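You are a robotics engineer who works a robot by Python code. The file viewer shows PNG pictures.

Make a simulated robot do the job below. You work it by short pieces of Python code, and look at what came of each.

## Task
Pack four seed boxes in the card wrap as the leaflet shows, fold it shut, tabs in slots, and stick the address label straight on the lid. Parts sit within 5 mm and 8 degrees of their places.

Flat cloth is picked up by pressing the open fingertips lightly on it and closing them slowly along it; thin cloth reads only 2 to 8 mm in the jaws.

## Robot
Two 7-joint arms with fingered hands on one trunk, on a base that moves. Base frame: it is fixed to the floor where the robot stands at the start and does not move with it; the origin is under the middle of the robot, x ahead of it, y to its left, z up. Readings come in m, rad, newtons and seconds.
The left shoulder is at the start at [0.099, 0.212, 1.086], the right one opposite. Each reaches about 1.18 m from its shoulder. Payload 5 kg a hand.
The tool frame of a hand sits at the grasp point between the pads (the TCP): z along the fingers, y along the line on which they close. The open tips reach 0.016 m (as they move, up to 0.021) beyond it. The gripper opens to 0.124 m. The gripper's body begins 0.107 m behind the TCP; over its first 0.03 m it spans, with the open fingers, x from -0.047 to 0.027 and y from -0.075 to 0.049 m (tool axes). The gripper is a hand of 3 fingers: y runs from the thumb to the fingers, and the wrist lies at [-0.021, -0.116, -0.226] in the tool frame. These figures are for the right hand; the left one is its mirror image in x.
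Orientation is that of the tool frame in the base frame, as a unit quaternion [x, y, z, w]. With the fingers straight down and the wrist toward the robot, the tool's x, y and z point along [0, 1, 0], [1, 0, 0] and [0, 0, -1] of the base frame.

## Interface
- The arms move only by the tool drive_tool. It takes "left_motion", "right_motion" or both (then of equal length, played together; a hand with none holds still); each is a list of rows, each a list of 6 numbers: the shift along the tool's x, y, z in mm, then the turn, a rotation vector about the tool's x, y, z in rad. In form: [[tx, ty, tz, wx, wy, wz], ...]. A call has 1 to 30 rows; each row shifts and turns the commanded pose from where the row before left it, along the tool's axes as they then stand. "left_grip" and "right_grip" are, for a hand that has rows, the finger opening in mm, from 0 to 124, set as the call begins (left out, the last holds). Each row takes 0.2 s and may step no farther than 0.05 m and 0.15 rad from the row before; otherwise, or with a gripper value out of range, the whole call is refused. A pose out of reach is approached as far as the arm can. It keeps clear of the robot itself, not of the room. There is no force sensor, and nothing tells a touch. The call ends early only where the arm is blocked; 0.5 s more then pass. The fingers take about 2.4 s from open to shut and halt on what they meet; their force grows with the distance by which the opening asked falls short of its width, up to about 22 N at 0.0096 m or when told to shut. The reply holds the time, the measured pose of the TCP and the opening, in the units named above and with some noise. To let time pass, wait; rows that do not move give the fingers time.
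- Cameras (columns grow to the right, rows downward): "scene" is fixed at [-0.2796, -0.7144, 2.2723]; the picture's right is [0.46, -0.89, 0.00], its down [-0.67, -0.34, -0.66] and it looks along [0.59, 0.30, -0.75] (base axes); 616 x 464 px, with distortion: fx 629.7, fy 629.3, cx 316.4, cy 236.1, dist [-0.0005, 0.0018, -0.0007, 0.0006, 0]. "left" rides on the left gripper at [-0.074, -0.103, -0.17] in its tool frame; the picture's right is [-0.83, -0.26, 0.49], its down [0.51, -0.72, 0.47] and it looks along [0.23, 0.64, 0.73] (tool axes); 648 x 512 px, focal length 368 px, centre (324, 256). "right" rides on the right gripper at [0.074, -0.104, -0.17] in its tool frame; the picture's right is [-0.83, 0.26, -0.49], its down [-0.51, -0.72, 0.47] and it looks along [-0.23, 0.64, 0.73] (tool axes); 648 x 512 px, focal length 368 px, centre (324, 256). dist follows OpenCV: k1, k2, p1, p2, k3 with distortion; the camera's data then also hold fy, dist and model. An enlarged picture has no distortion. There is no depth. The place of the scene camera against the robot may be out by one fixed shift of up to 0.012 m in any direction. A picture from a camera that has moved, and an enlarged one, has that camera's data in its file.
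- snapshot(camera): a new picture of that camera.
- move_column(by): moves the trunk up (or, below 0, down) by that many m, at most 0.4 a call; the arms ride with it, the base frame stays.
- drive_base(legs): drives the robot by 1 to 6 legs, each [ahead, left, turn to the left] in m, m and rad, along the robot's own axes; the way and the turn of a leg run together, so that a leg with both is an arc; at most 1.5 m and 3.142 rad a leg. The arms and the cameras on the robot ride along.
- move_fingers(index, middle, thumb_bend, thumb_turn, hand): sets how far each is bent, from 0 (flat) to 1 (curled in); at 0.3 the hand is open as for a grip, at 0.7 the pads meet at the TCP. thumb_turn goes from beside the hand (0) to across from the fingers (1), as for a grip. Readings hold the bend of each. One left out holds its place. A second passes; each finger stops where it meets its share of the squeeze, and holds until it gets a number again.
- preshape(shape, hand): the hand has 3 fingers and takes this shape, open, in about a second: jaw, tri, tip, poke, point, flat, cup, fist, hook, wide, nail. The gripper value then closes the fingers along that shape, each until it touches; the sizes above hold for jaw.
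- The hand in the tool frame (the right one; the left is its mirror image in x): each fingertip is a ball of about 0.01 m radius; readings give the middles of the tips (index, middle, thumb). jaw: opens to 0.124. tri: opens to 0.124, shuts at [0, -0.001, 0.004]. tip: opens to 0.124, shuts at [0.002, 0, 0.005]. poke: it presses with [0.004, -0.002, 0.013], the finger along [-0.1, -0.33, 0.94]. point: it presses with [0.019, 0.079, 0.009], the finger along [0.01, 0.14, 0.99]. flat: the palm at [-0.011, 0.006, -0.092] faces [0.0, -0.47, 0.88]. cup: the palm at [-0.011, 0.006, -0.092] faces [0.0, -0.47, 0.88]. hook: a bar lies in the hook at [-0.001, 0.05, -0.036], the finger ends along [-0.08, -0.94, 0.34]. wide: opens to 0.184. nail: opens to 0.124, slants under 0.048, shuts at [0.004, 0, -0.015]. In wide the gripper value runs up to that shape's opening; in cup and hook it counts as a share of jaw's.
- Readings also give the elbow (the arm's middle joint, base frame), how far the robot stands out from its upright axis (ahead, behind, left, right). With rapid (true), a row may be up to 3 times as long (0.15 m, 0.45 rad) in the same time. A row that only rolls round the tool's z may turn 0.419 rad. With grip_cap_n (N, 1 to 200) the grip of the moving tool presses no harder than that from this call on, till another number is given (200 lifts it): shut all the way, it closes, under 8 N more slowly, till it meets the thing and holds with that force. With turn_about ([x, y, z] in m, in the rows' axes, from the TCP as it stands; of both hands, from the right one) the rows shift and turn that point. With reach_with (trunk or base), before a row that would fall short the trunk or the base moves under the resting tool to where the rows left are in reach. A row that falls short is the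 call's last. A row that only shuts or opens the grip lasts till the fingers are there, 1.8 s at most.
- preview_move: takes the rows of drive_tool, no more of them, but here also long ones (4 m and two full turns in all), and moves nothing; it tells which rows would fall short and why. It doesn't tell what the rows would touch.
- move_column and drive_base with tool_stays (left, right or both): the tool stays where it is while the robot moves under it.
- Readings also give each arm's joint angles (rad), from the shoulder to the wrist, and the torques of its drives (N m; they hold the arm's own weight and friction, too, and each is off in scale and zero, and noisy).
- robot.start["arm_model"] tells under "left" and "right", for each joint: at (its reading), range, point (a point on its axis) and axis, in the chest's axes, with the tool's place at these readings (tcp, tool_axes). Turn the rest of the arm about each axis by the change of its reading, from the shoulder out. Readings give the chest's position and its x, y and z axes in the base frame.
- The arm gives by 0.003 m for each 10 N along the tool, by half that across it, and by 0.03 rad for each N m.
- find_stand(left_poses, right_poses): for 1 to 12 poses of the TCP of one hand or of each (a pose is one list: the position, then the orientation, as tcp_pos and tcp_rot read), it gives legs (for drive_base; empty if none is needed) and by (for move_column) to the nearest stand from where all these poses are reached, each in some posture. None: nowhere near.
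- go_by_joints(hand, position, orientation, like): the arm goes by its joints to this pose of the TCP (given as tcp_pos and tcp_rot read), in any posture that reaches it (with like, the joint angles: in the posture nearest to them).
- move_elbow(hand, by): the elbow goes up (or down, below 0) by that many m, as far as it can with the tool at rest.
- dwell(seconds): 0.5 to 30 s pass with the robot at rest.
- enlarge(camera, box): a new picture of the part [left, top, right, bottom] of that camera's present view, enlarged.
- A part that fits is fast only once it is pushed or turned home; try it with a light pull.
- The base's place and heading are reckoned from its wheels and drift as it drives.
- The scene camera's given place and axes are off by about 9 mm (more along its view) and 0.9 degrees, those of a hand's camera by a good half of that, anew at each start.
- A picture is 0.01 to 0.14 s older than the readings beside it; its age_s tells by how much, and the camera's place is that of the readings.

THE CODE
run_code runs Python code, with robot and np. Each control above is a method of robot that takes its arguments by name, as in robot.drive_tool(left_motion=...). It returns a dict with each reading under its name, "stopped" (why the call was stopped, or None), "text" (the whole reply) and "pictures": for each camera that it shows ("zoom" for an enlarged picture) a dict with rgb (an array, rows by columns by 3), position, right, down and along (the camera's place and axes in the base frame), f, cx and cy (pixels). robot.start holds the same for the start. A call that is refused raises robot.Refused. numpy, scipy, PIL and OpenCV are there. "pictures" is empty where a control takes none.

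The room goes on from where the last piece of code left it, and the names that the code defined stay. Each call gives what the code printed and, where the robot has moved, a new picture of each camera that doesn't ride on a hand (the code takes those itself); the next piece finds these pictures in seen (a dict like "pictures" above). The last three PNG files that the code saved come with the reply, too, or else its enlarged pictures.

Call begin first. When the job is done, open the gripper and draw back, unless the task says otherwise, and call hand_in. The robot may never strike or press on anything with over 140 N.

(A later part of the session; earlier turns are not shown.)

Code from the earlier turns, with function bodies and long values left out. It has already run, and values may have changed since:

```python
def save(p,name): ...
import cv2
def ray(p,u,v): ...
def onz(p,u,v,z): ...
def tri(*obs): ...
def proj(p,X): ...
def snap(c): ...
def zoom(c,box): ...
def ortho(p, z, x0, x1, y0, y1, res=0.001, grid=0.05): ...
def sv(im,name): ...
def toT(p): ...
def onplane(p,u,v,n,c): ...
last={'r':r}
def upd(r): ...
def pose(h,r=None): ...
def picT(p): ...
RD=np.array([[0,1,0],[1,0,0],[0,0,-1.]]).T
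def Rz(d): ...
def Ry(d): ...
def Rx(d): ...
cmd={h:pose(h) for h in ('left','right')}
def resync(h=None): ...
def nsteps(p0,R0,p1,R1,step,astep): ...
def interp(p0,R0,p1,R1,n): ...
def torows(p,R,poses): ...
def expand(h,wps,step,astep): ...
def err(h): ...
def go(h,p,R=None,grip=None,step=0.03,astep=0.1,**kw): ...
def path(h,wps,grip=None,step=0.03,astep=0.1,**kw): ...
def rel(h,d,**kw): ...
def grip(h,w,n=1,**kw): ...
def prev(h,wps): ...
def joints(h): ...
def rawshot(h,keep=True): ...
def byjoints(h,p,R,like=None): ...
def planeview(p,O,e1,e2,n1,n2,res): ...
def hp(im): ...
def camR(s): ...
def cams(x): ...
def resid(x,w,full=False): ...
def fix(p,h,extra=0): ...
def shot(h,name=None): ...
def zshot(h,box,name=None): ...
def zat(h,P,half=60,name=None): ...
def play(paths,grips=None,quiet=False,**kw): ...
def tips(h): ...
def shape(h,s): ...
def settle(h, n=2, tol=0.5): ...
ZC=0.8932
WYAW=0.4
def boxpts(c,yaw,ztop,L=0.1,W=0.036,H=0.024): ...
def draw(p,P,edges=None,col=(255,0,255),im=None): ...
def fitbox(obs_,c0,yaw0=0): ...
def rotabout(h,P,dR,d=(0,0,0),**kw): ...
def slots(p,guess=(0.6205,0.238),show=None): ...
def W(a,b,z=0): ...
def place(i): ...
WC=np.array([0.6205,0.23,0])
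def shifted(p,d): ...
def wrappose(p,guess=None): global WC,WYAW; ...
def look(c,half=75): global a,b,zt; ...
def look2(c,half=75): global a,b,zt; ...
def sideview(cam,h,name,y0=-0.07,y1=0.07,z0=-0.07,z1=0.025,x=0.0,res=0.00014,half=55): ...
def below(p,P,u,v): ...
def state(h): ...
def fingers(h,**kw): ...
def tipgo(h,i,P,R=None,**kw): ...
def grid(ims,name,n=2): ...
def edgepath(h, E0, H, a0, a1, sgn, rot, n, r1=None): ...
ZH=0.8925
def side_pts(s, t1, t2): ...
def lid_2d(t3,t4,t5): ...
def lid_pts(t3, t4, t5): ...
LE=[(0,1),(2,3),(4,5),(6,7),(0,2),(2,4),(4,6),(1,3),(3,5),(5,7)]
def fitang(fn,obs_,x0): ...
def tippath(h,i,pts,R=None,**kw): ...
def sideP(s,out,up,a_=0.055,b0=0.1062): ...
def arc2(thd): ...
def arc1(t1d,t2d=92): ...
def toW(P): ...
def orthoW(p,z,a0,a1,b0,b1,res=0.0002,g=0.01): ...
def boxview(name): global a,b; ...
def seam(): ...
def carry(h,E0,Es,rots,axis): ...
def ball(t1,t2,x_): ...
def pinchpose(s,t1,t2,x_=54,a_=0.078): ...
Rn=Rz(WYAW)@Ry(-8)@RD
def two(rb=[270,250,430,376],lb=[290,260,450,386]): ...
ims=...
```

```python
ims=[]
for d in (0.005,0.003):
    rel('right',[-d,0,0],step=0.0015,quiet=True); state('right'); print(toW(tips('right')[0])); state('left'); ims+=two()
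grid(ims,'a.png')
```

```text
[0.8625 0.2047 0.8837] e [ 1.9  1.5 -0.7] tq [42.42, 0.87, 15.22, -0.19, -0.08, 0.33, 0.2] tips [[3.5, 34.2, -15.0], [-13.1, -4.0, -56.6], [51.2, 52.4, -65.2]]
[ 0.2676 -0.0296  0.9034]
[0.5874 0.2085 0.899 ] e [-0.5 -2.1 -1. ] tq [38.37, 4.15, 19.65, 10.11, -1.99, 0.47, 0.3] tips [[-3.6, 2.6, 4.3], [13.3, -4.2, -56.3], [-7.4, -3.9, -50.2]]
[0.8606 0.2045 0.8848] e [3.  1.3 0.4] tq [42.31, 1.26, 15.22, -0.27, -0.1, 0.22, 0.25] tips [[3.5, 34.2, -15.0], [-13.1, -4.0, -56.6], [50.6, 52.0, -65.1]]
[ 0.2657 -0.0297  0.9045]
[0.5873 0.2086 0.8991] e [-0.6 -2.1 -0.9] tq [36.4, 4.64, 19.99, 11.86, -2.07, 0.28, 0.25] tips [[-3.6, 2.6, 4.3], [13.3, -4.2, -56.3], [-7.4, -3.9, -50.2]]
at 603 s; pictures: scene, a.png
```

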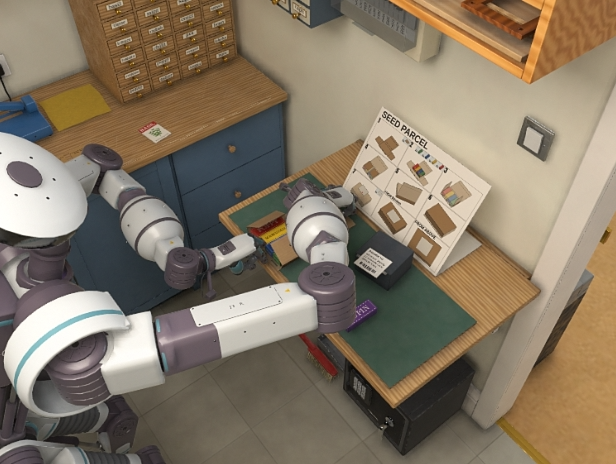

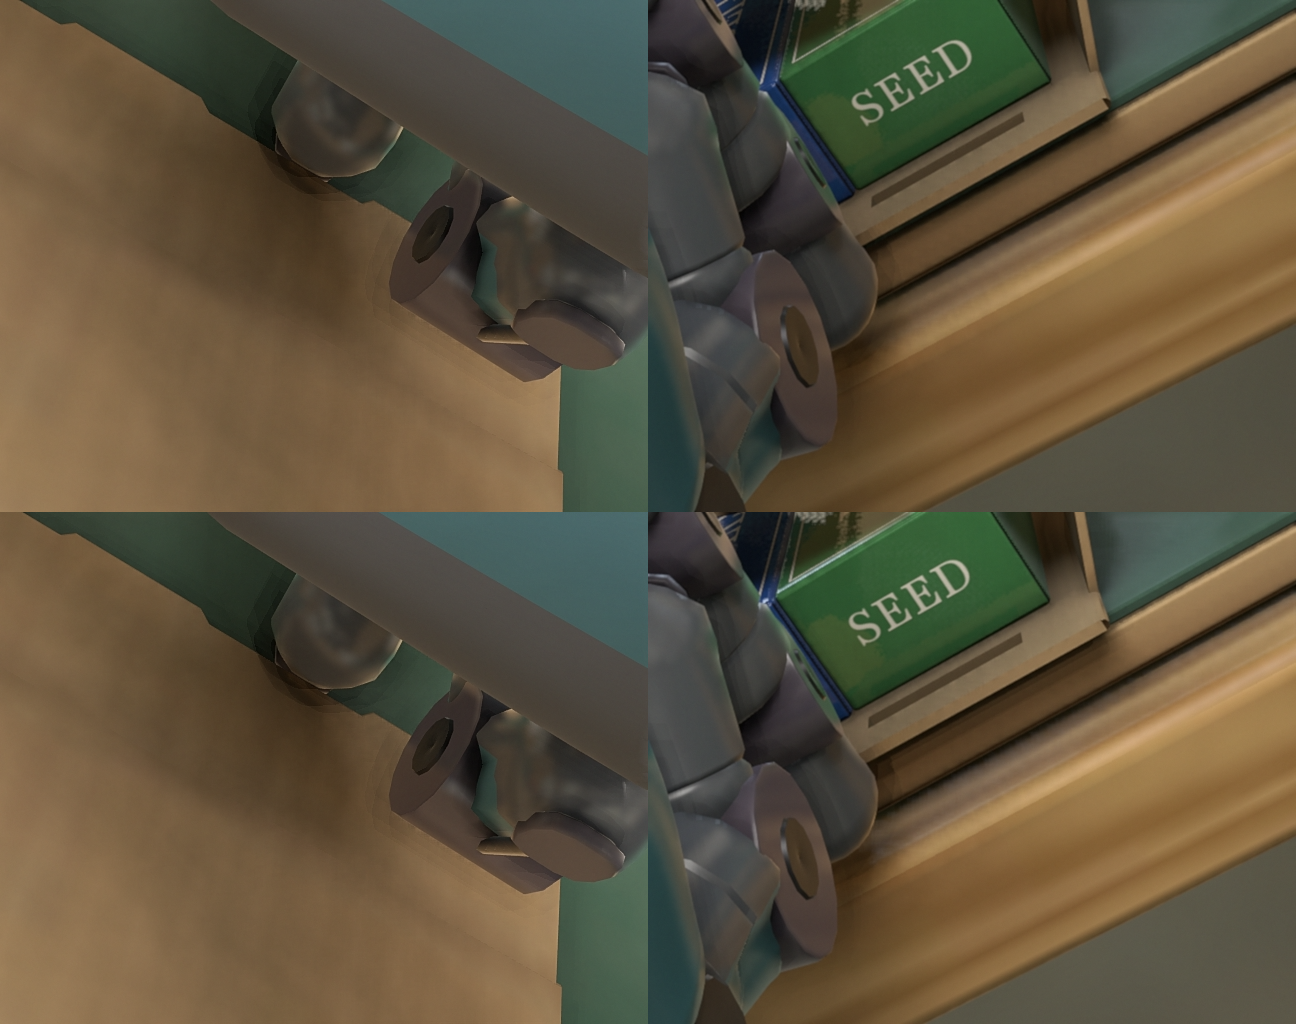

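```python
ims=[]
rel('right',[-0.0025,0,0],step=0.0015,quiet=True); state('right'); print(toW(tips('right')[0])); state('left'); ims+=two()
rel('right',[-0.0005,0,0.004],step=0.002,quiet=True); state('right')
rel('right',[-0.0007,0,0.006],step=0.002,quiet=True); state('right'); print(toW(tips('right')[0])); state('left'); ims+=two()
grid(ims,'a.png')
```

```text
[0.8583 0.2061 0.8849] e [3.3 2.9 0.5] tq [42.37, 0.54, 15.3, 0.63, 0.19, 0.43, 0.23] tips [[3.5, 34.2, -15.0], [-13.1, -4.0, -56.6], [51.8, 51.5, -65.1]]
[ 0.2635 -0.0282  0.9046]
[0.5871 0.2085 0.8991] e [-0.8 -2.2 -0.9] tq [37.56, 4.29, 22.02, 10.26, -2.07, 0.38, 0.32] tips [[-3.5, 0.9, 3.8], [13.3, -4.2, -56.3], [-7.4, -3.9, -50.2]]
[0.8579 0.2053 0.8879] e [ 3.3  2.2 -0.5] tq [45.0, 0.57, 16.69, -0.79, -0.34, 0.53, 0.25] tips [[3.5, 34.2, -15.0], [-13.1, -4.0, -56.6], [51.2, 52.0, -64.9]]
[0.8559 0.2055 0.8938] e [ 2.   2.3 -0.6] tq [44.9, 1.08, 16.96, -0.34, -0.43, 0.46, 0.2] tips [[3.5, 34.2, -15.0], [-13.1, -4.0, -56.6], [51.2, 52.0, -64.9]]
[ 0.2611 -0.0286  0.9134]
[0.5875 0.2078 0.899 ] e [-0.4 -2.9 -1. ] tq [38.52, 3.81, 20.61, 8.66, -2.09, 0.46, 0.33] tips [[-4.7, -0.5, 3.9], [13.3, -4.2, -56.3], [-7.7, -4.5, -50.0]]
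at 606 s; pictures: scene, a.png
```

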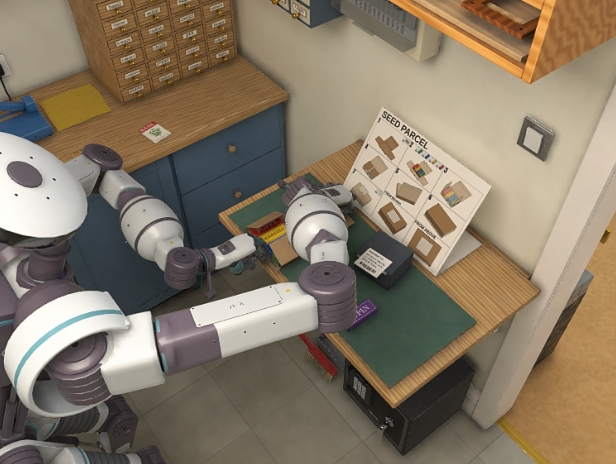

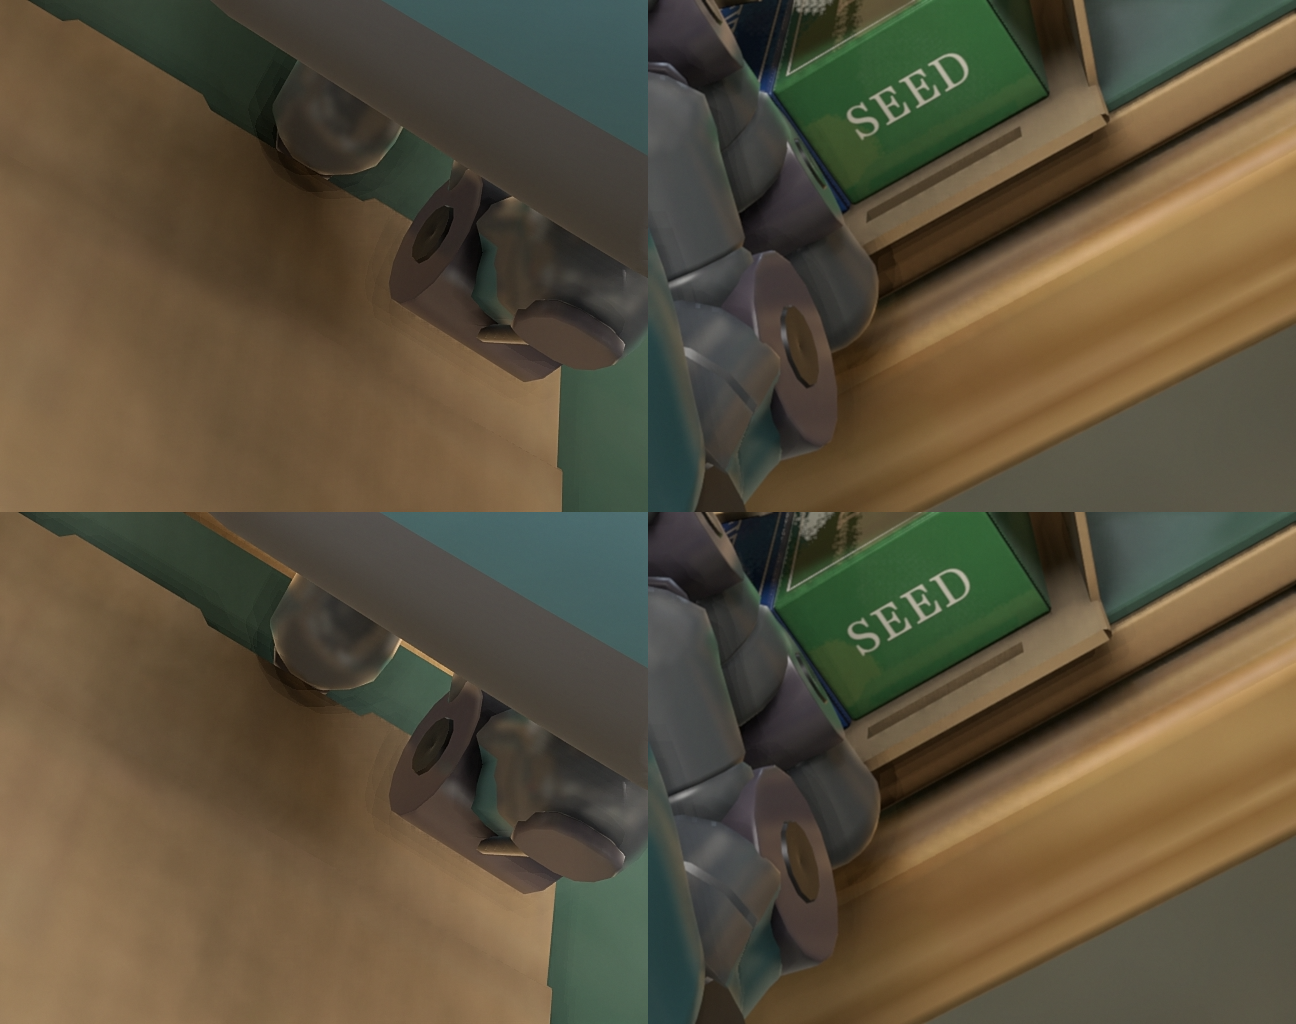

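```python
state('left'); state('right')
print(tips('left')); print(tips('right'))
pl=shot('left','l.png'); pr=shot('right','r.png')
print(WC,WYAW)
```

```text
[0.5875 0.2078 0.899 ] e [-0.4 -2.9 -1. ] tq [38.52, 3.81, 20.61, 8.66, -2.09, 0.46, 0.33] tips [[-4.7, -0.5, 3.9], [13.3, -4.2, -56.3], [-7.7, -4.5, -50.0]]
[0.8559 0.2055 0.8938] e [ 2.   2.3 -0.6] tq [44.9, 1.08, 16.96, -0.34, -0.43, 0.46, 0.2] tips [[3.5, 34.2, -15.0], [-13.1, -4.0, -56.6], [51.2, 52.0, -64.9]]
[[0.5894 0.2031 0.8955]
 [0.5517 0.2211 0.9426]
 [0.555  0.2001 0.9373]]
[[0.8876 0.2093 0.9134]
 [0.8441 0.1924 0.9493]
 [0.8979 0.2572 0.9652]]
[0.6262 0.2345 0.    ] 0.7586776078673843
at 606 s; pictures: l.png, r.png
```

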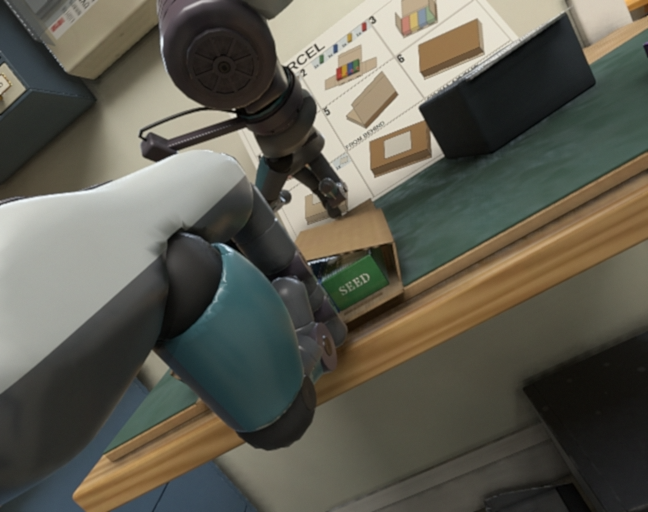

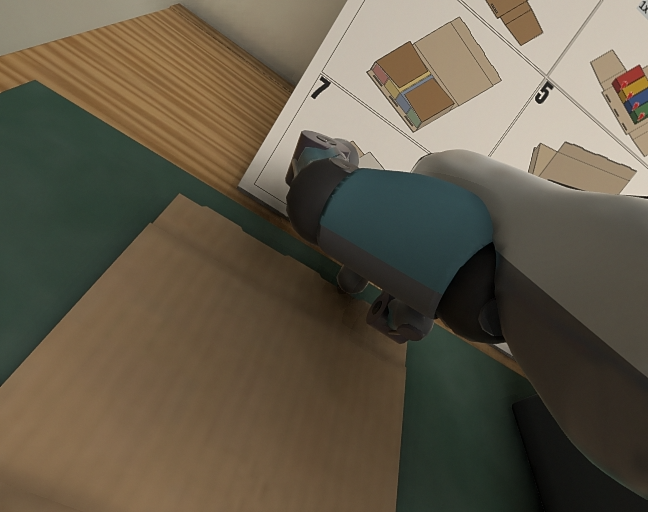

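```python
import inspect
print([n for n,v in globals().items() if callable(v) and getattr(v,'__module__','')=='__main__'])
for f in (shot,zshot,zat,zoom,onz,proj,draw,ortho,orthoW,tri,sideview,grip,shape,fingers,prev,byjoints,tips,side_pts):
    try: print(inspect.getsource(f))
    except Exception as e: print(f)
ps=zoom('scene',[200,120,360,240]); save(ps,'s.png')
```

```text
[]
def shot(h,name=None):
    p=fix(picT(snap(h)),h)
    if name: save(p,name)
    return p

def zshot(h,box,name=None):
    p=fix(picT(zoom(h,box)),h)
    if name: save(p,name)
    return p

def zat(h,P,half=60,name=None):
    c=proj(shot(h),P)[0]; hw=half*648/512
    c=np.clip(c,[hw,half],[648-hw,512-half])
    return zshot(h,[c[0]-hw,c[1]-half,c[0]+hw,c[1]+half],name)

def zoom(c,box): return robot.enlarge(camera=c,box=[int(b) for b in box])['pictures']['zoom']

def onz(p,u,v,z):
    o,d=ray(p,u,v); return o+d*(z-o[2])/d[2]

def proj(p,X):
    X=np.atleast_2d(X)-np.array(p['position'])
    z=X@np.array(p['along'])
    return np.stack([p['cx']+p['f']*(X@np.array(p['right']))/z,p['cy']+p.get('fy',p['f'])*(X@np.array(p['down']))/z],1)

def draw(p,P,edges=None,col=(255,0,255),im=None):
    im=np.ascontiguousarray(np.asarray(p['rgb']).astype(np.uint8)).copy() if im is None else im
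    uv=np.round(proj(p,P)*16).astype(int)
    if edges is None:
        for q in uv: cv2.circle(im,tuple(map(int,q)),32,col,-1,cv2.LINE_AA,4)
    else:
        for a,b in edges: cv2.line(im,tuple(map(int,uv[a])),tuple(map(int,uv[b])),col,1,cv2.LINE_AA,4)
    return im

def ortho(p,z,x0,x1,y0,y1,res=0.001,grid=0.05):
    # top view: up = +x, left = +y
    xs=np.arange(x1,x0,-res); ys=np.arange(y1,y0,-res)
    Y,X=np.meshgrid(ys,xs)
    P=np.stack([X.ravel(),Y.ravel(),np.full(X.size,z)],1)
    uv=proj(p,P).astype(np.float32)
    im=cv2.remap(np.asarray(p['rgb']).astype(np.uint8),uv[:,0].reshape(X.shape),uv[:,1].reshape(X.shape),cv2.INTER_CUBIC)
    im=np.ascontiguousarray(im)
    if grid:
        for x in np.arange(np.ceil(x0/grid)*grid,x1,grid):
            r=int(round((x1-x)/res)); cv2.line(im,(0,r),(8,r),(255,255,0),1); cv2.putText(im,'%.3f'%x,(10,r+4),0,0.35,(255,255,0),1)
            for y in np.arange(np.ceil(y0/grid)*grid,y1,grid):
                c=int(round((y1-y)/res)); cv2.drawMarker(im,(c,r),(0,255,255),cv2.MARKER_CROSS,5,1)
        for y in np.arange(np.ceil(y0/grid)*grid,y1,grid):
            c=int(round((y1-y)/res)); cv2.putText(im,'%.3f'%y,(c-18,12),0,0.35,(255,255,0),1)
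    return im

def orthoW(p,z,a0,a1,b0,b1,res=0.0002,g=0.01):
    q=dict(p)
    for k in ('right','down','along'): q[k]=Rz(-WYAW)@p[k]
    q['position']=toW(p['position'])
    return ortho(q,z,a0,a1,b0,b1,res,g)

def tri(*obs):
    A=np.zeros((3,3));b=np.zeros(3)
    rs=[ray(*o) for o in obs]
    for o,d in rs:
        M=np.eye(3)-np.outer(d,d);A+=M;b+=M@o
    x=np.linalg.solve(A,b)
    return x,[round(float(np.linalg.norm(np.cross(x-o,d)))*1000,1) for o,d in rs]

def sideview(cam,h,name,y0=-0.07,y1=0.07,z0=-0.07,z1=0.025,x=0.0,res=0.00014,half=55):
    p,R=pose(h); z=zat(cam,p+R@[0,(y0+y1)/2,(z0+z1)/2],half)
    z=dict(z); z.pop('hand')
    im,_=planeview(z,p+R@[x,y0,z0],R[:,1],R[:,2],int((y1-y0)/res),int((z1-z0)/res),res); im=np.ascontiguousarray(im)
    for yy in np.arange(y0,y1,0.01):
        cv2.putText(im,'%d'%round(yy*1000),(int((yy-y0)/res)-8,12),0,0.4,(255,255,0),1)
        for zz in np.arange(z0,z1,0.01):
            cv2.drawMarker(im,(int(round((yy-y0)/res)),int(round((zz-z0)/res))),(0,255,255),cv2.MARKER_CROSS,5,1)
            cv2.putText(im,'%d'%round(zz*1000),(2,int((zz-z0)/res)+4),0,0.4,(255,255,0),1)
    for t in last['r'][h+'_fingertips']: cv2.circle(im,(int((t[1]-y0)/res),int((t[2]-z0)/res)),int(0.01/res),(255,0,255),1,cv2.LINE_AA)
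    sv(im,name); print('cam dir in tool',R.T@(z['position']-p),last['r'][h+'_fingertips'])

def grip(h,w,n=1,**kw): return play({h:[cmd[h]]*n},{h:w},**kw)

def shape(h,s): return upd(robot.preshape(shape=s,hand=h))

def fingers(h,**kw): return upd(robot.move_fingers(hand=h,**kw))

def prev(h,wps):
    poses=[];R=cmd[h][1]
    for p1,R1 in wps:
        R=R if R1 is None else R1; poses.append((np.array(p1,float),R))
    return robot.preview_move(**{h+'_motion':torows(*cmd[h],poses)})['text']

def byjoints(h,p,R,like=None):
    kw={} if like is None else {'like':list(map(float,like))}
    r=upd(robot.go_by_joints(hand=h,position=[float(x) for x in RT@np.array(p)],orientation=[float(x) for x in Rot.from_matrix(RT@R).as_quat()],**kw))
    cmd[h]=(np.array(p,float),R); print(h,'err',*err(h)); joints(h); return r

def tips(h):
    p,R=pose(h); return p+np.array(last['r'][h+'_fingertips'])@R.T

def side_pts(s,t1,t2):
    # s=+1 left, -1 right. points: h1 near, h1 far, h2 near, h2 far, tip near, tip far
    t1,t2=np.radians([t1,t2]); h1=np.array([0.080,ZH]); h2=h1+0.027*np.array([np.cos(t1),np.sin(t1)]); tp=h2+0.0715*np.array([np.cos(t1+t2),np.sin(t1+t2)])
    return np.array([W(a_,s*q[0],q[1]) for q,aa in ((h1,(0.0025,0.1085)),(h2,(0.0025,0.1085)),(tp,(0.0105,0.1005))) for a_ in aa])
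at 606 s; pictures: s.png
```

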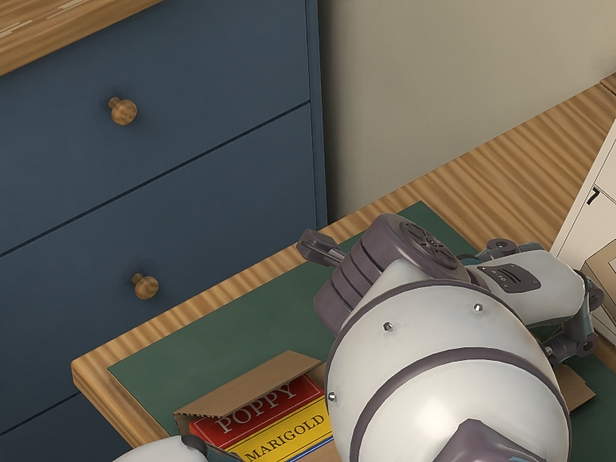

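```python
WC=np.array([0.6065,0.2345,0]); 
pr=shot('right'); pl=shot('left')
sv(draw(pr,lid_pts(3.5,0,0),LE),'r.png')
z=zshot('left',[280,170,430,330]); 
P=np.array([W(a,b,ZC) for a,b in [(-0.0085,0.08),(-0.0085,-0.08),(0.11,-0.08),(0.11,0.08)]])
im=draw(z,P,[(0,1),(1,2),(2,3),(3,0)]); im=draw(z,lid_pts(3.5,0,0),LE,im=im,col=(0,255,255)); sv(im,'l.png')
ps=zoom('scene',[200,150,400,300]); save(ps,'s.png')
```

```text
at 606 s; pictures: r.png, l.png, s.png
```

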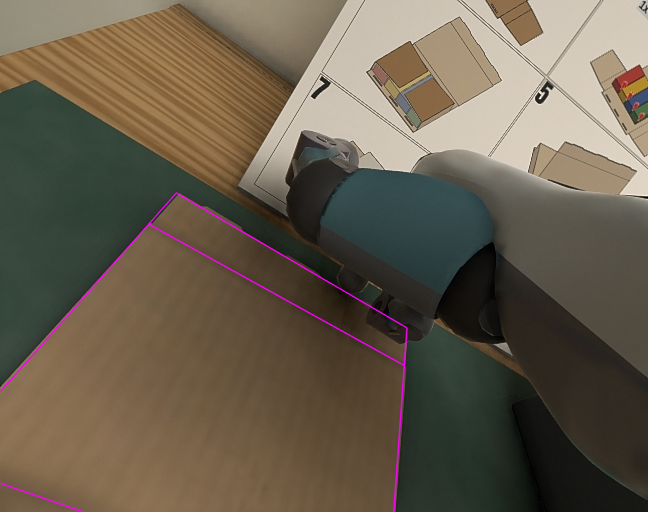

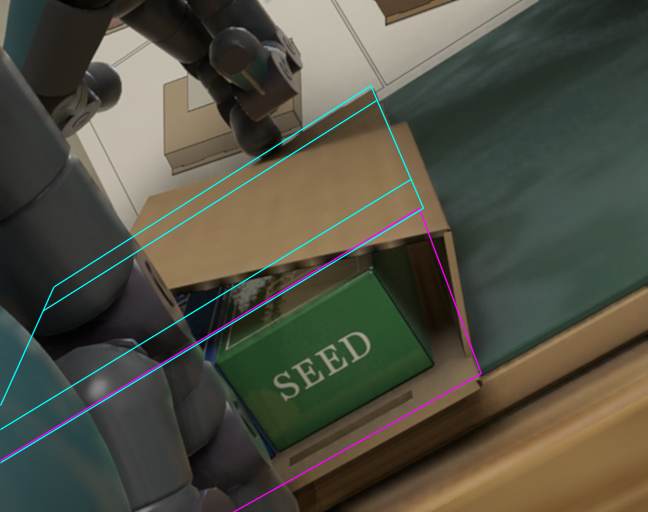

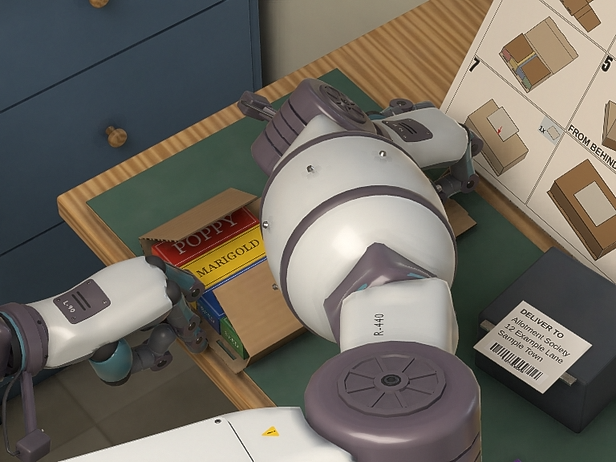

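```python
def Eat(t,L=0.1663,b=-0.029): return W(0.1105+L*np.cos(np.radians(t)),b,ZH+L*np.sin(np.radians(t)))
ax=Rz(WYAW)@np.array([0,-1,0.])
E0=Eat(3.5)
ts=np.linspace(3.5,12,9)[1:]
Es=[Eat(t,0.1663-0.001*(t-3.5)/8.5) for t in ts]
ps_=carry('right',E0,Es,[(t-3.5)*0.7 for t in ts],ax)
play({'right':ps_}); state('right'); state('left')
pr=shot('right'); sv(draw(pr,lid_pts(12,0,0),LE),'r.png')
z=zshot('left',[280,150,450,330]); 
P=np.array([W(a,b,ZC) for a,b in [(-0.0085,0.08),(-0.0085,-0.08),(0.11,-0.08),(0.11,0.08)]])
im=draw(z,P,[(0,1),(1,2),(2,3),(3,0)]); im=draw(z,lid_pts(12,0,0),LE,im=im,col=(0,255,255)); sv(im,'l.png')
ps=zoom('scene',[200,150,400,300]); save(ps,'s.png')
```

```text
right at [0.8535 0.2064 0.9145] err [ 2.9  3.3 -1.1] [ 0.1  0.3 -0.1] w 0.0574
[0.8535 0.2064 0.9145] e [ 2.9  3.3 -1.1] tq [43.47, 0.7, 16.44, 0.14, -0.43, 0.36, 0.3] tips [[3.0, 34.8, -14.0], [-13.1, -4.0, -56.6], [51.2, 52.0, -64.9]]
[0.5875 0.2078 0.8988] e [-0.4 -2.9 -1.2] tq [38.74, 4.13, 21.33, 8.9, -2.18, 0.45, 0.27] tips [[-4.6, 0.2, 3.7], [13.3, -4.2, -56.3], [-7.7, -4.5, -50.0]]
at 608 s; pictures: scene, r.png, l.png, s.png
```

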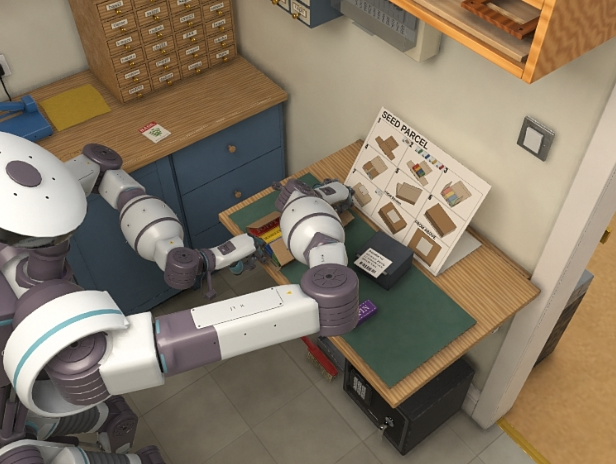

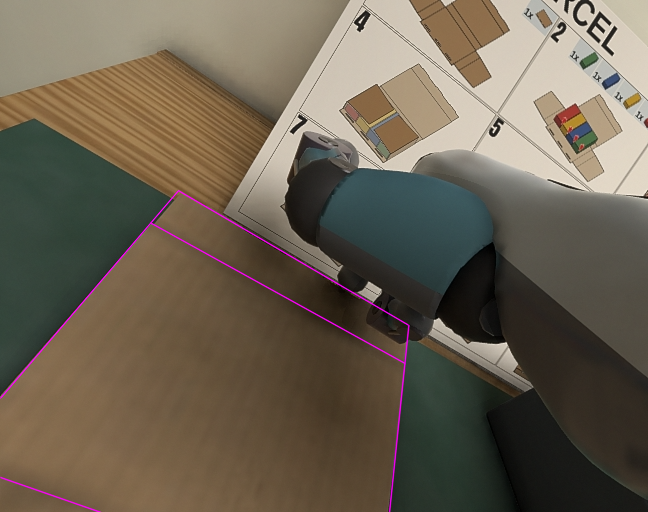

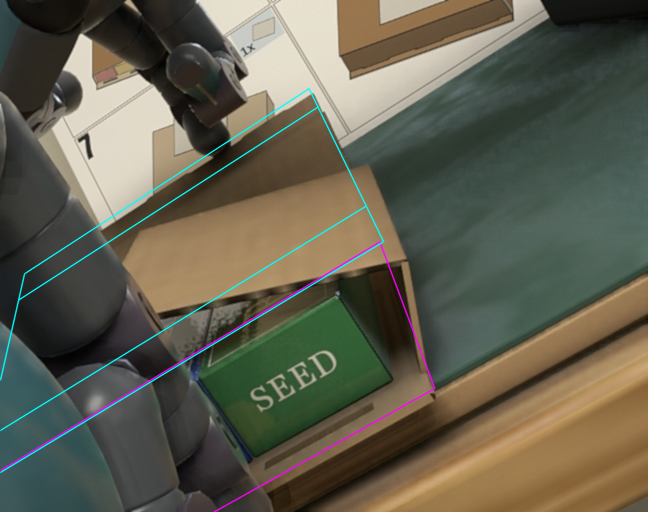

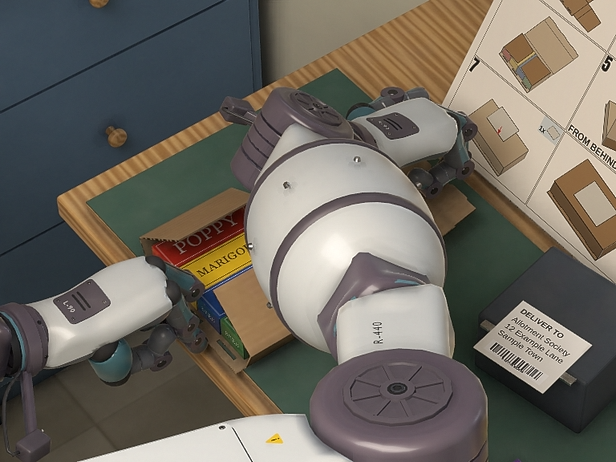

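```python
def lookall(t3,t4=0,t5=0,lb=[280,130,470,330]):
    pr=shot('right'); sv(draw(pr,lid_pts(t3,t4,t5),LE),'r.png')
    z=zshot('left',lb); 
    P=np.array([W(a,b,ZC) for a,b in [(-0.0085,0.08),(-0.0085,-0.08),(0.11,-0.08),(0.11,0.08)]])
    im=draw(z,P,[(0,1),(1,2),(2,3),(3,0)]); im=draw(z,lid_pts(t3,t4,t5),LE,im=im,col=(0,255,255)); sv(im,'l.png')
    ps=zoom('scene',[200,150,400,300]); save(ps,'s.png')
    return pr,z
E0=Eat(12,0.1653)
ts=np.linspace(12,22,11)[1:]
Es=[Eat(t,0.1653-0.0012*(t-12)/10) for t in ts]
ps_=carry('right',E0,Es,[(t-12)*0.6 for t in ts],ax)
play({'right':ps_}); state('right'); state('left')
pr,zl=lookall(22)
```

```text
right at [0.8451 0.2051 0.9386] err [ 2.7  2.1 -1.2] [-0.1  0.2 -0.4] w 0.0574
[0.8451 0.2051 0.9386] e [ 2.7  2.1 -1.2] tq [42.51, 1.01, 16.8, 0.68, -0.46, 0.27, 0.27] tips [[3.0, 34.8, -14.0], [-13.1, -4.0, -56.6], [51.2, 52.0, -64.9]]
[0.5878 0.2098 0.8977] e [-0.2 -0.9 -2.3] tq [39.49, 3.06, 21.78, 9.64, -2.38, 0.17, 0.48] tips [[-4.6, 0.2, 3.7], [13.3, -4.2, -56.3], [-7.7, -4.5, -50.0]]
at 610 s; pictures: scene, r.png, l.png, s.png
```

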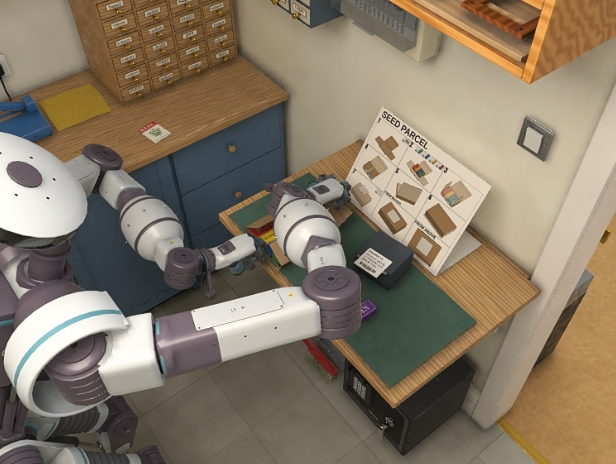

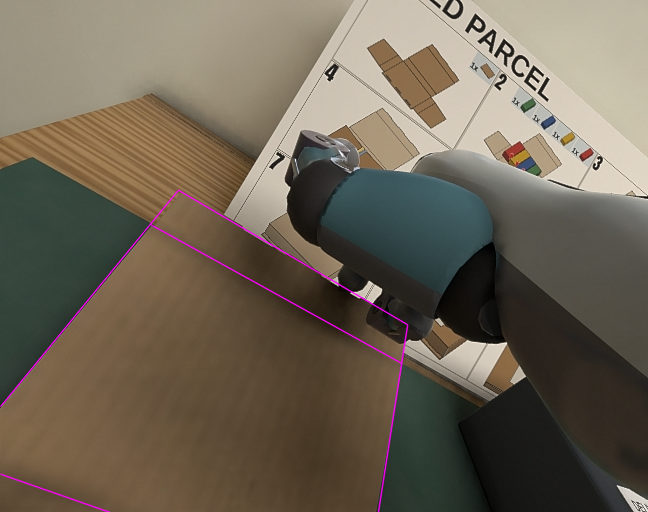

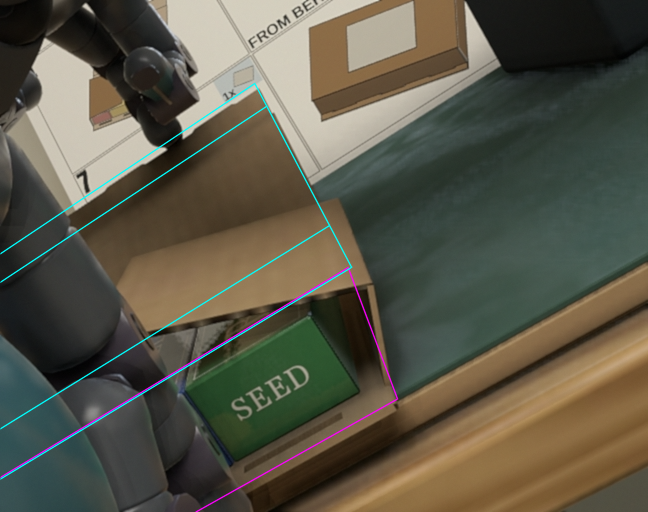

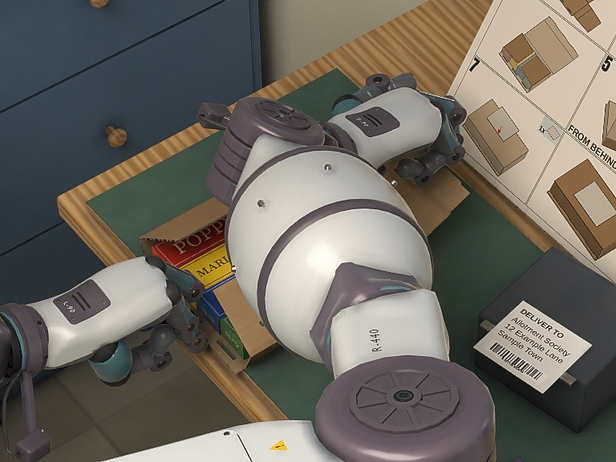

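```python
zr=zshot('right',[305,240,405,320],'r.png')
T=tips('right')[0]; print(toW(T))
zl=zat('left',T,40,'l.png')
```

```text
[ 0.2662 -0.0297  0.9635]
at 610 s; pictures: r.png, l.png
```

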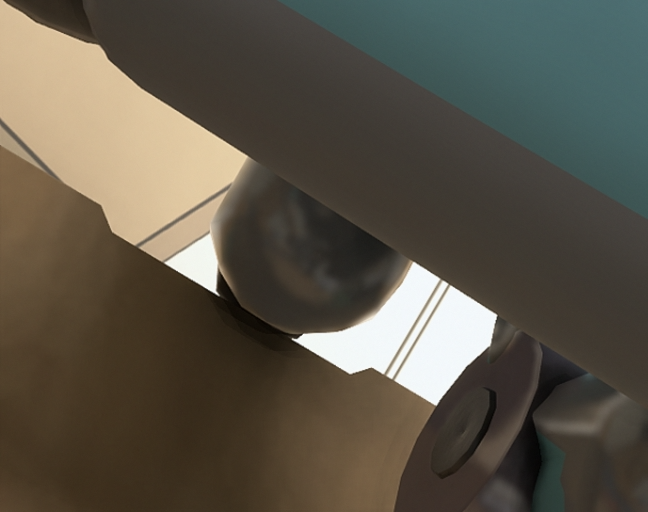

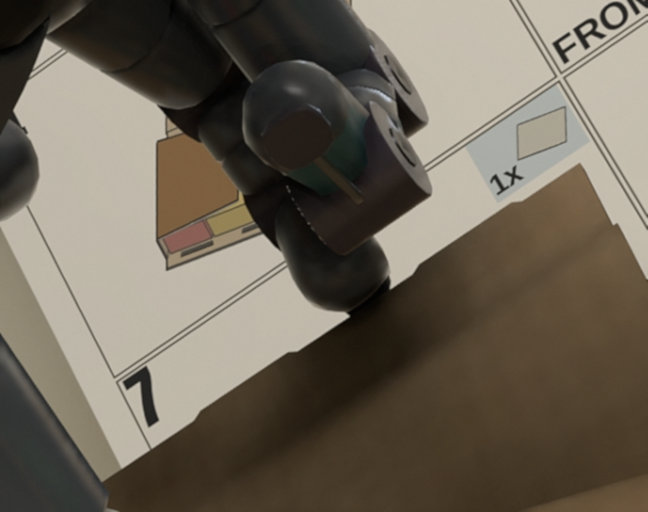

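```python
E0=Eat(22,0.1641)
ts=np.linspace(22,34,13)[1:]
Es=[Eat(t,0.1641-0.0015*(t-22)/12) for t in ts]
ps_=carry('right',E0,Es,[(t-22)*0.67 for t in ts],ax)
play({'right':ps_}); state('right'); state('left')
pr,zl=lookall(33,lb=[280,110,490,330])
zr=zshot('right',[305,240,405,320],'r2.png')
```

```text
right at [0.8285 0.2051 0.9668] err [1.2 2.3 1.2] [ 0.2  0.1 -0.4] w 0.0574
[0.8285 0.2051 0.9668] e [1.2 2.3 1.2] tq [39.08, -0.14, 15.55, 1.11, -0.28, 0.19, 0.27] tips [[2.9, 36.0, -13.0], [-13.1, -4.0, -56.6], [51.2, 52.0, -64.9]]
[0.5862 0.2097 0.8979] e [-1.7 -0.9 -2.1] tq [40.56, 5.19, 21.85, 8.2, -2.29, 0.16, 0.51] tips [[-4.5, 2.0, 3.6], [13.3, -4.2, -56.3], [-8.0, -4.1, -50.3]]
at 613 s; pictures: scene, l.png, s.png, r2.png
```

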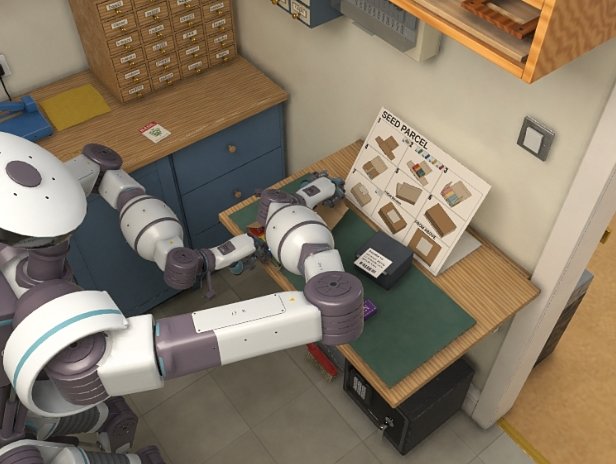

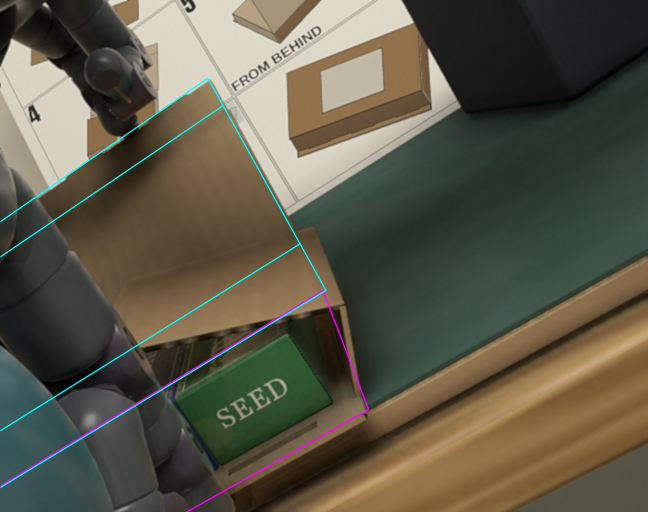

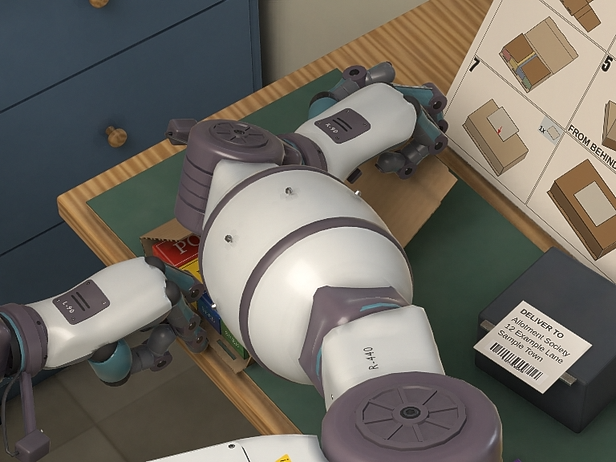

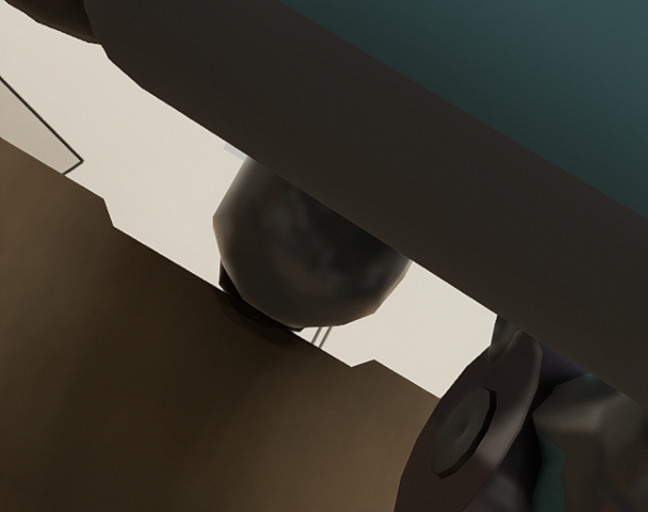

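```python
p,R=cmd['left']
go('left',p+[-0.008,0,0],step=0.001)
go('left',p+[-0.03,0,0.01],step=0.006)
state('right'); state('left')
pr,zl=lookall(33,lb=[280,110,490,330])
zr=zshot('right',[305,240,405,320],'r2.png')
c,s=np.cos(np.radians(15)),np.sin(np.radians(15))
def Rside(pitch=15,yaw=0,roll=0):
    c,s=np.cos(np.radians(pitch)),np.sin(np.radians(pitch))
    return Rz(yaw)@np.array([[0,s,-c],[1,0,0],[0,-c,-s]]).T@Rz(roll)
Rs=Rside(15)
joints('left'); print(last['r']['left_elbow'] if 'left_elbow' in last['r'] else [k for k in last['r']])
print(prev('left',[([0.54,0.30,0.95],None),([0.60,0.40,0.97],Rz(-45)@Ry(-45)@RD),([0.72,0.40,0.97],Rs),([0.82,0.37,0.96],Rs),([0.823,0.302,0.945],Rs),([0.72,0.30,1.01],Rs),([0.63,0.30,0.935],Rs)]))
```

```text
left at [0.5811 0.2101 0.8971] err [ 1.2 -0.6 -2.9] [ 0.  -0.2 -0. ] w 0.0
left at [0.5583 0.2098 0.9086] err [ 0.4 -0.8 -1.4] [ 0.  -0.2 -0. ] w 0.0
[0.8291 0.2046 0.966 ] e [1.9 1.8 0.4] tq [42.12, 1.04, 17.22, -0.64, -1.22, -0.07, 0.34] tips [[3.2, 32.2, -14.5], [-13.1, -4.0, -56.6], [51.2, 52.0, -64.9]]
[0.5583 0.2098 0.9086] e [ 0.4 -0.8 -1.4] tq [34.87, 3.83, 19.68, 10.33, -2.16, 0.36, 0.34] tips [[-4.4, 1.6, 4.0], [13.3, -4.2, -56.3], [-8.0, -4.1, -50.3]]
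left [1.386, 0.73, -1.63, 2.391, -0.354, -1.651, 1.576] elbow [0.3362 0.6732 1.0344]
[0.5834, 0.4752, 1.0344]
left hand would fall short: row 1, 2, 3 (row 1: joint 4 at its end (1 is at the shoulder); short by 0.021 m and 0.0 rad; another posture of the arm reaches the last pose; with reach_with the robot looks for a place from which the rows are in reach)
left fingertips at the last pose, as now bent (base frame): [[0.695, 0.008, 0.936], [0.716, 0.067, 0.935], [0.712, 0.057, 0.954]]
at 617 s; pictures: scene, l.png, s.png, r2.png
```

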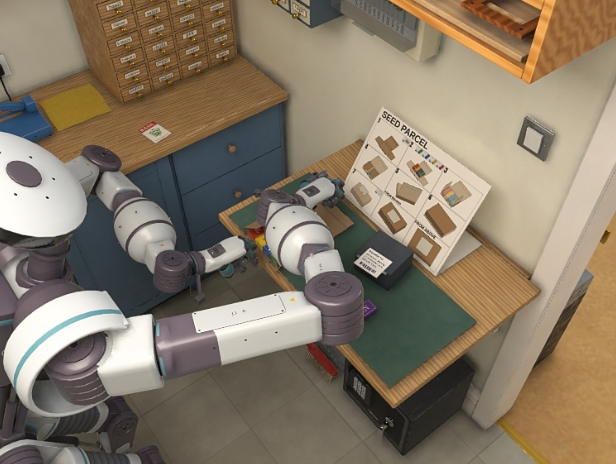

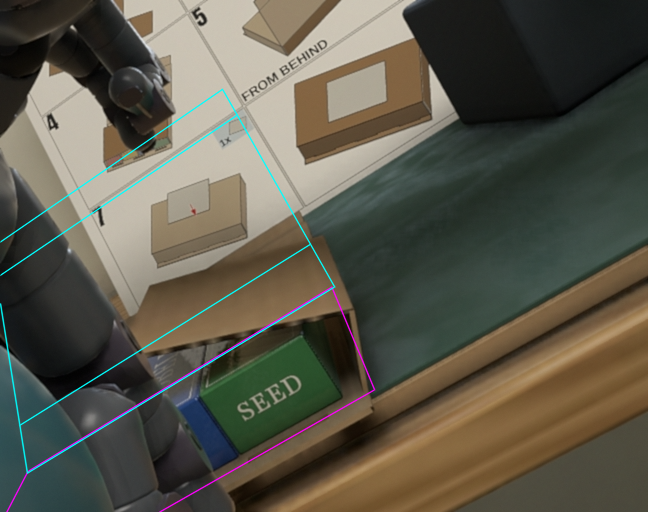

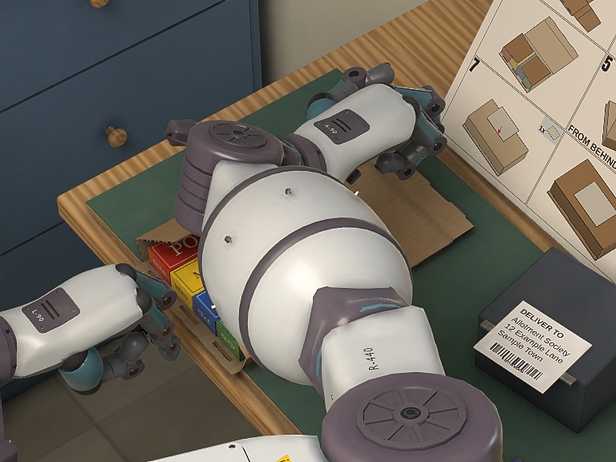

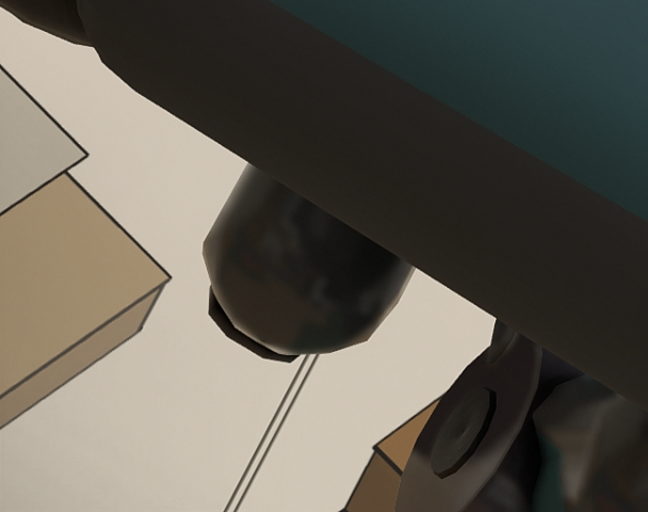

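```python
pr=shot('right','r.png')
z=zshot('left',[280,190,450,330],'l.png')
zs=zoom('scene',[290,180,390,255]); save(zs,'s.png')
```

```text
at 617 s; pictures: r.png, l.png, s.png
```

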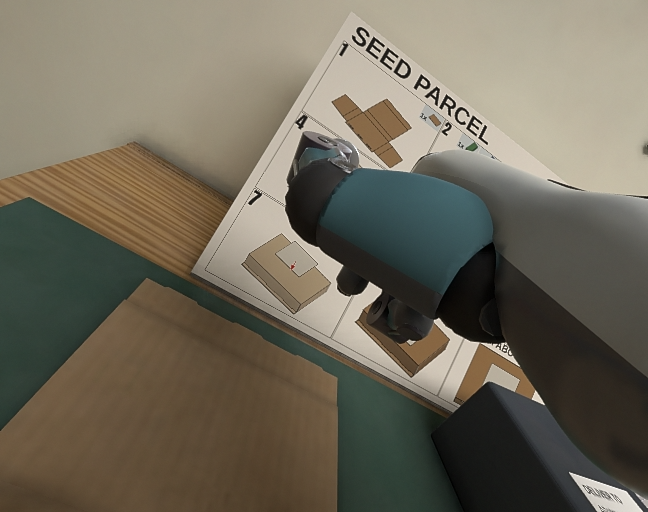

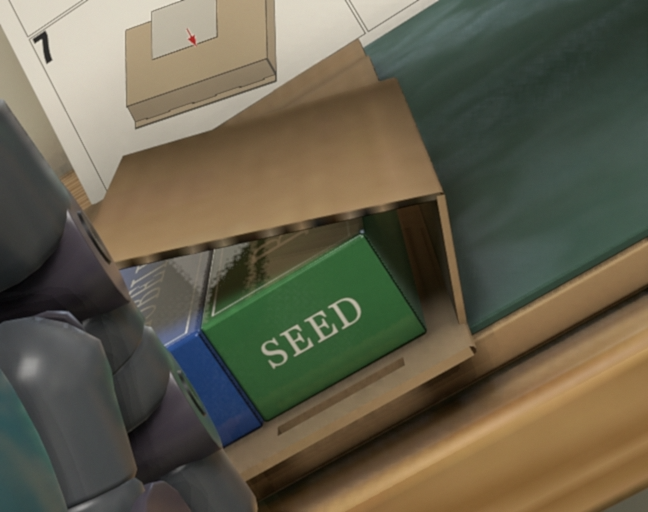

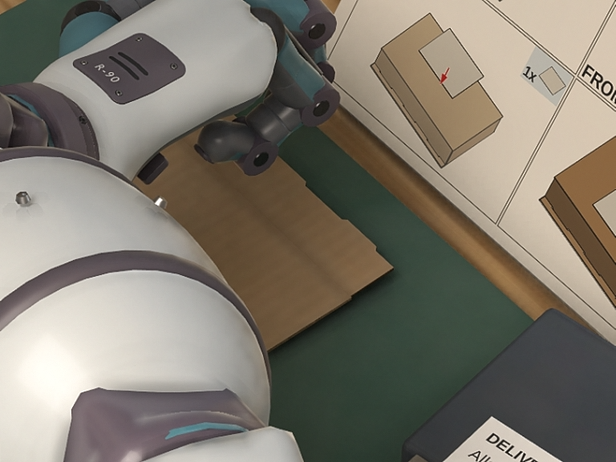

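```python
zr1=zshot('right',[110,260,190,323],'r1.png'); zr2=zshot('right',[290,350,370,413],'r2.png')
def mdl(u,v,yaw,t3,t4=0,t5=0):
    Wl=lambda a,b,z_: np.array([u,v,0])+Rz(yaw)@np.array([a,b,z_])
    q=lid_2d(t3,t4,t5)
    return np.array([Wl(q[3,0],0.080,q[3,1]+0.001),Wl(q[3,0],-0.080,q[3,1]+0.001),Wl(-0.0085,-0.0805,ZC),Wl(0,-0.040,ZC),Wl(0,-0.068,ZC)])
x=fitang(mdl,[(pr,0,(146,278)),(pr,1,(337,378)),(z,1,(360,40)),(z,2,(473,348)),(z,3,(278,430)),(z,4,(403,361))],[0.6,0.234,0.7,3])
```

```text
angles [ 0.6009  0.2376 -0.0552  2.4694] res mm [-0.1  1.3 -0.5  1.  -1.3 -1.6 -0.9 -1.3 -0.7 -0.3 -0.1 -0.8]
at 617 s; pictures: r1.png, r2.png
```

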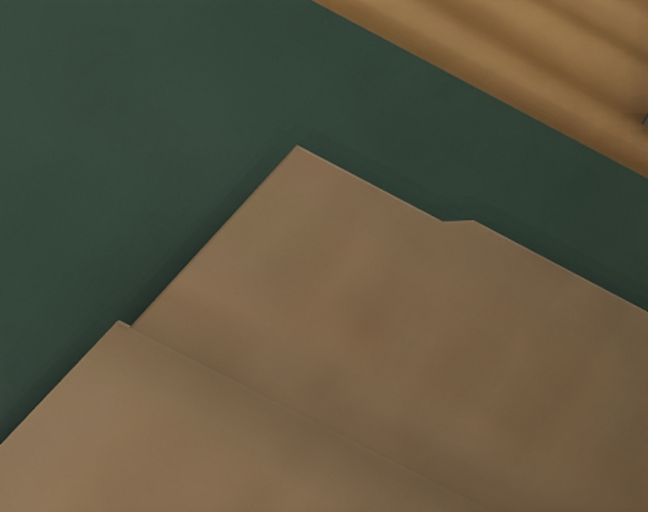

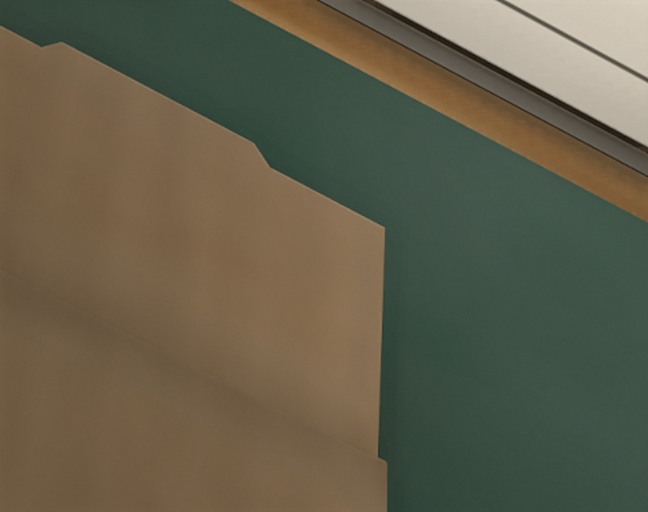

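```python
WC=np.array([0.6009,0.2376,0]); WYAW=-0.06
tipgo('left',0,[0.572,0.2376,0.8965],step=0.006); print(tips('left')[0])
tipgo('left',0,[0.581,0.2376,0.8965],step=0.003); print(tips('left')[0])
z=zshot('left',[280,190,450,330],'l0.png')
tipgo('left',0,[0.593,0.2376,0.8965],step=0.001); print(tips('left')[0]); state('left')
z=zshot('left',[280,190,450,330],'l.png')
pr=shot('right','r.png')
```

```text
left at [0.5684 0.2388 0.898 ] err [ 0.  -3.2 -0.9] [ 0.  -0.2 -0. ] w 0.0
[0.572  0.2344 0.8957]
left at [0.5768 0.2406 0.8955] err [-0.6 -1.4 -3.4] [ 0.  -0.2 -0. ] w 0.0
[0.5804 0.2362 0.8932]
left at [0.5871 0.2402 0.8977] err [-2.3 -1.8 -1.2] [ 0.  -0.2 -0. ] w 0.0
[0.5907 0.2358 0.8954]
[0.5871 0.2402 0.8977] e [-2.3 -1.8 -1.2] tq [38.71, 4.93, 20.38, 9.66, -2.08, 0.44, 0.39] tips [[-4.4, 1.6, 4.0], [13.3, -4.2, -56.3], [-8.0, -4.1, -50.3]]
at 622 s; pictures: scene, l0.png, l.png, r.png
```

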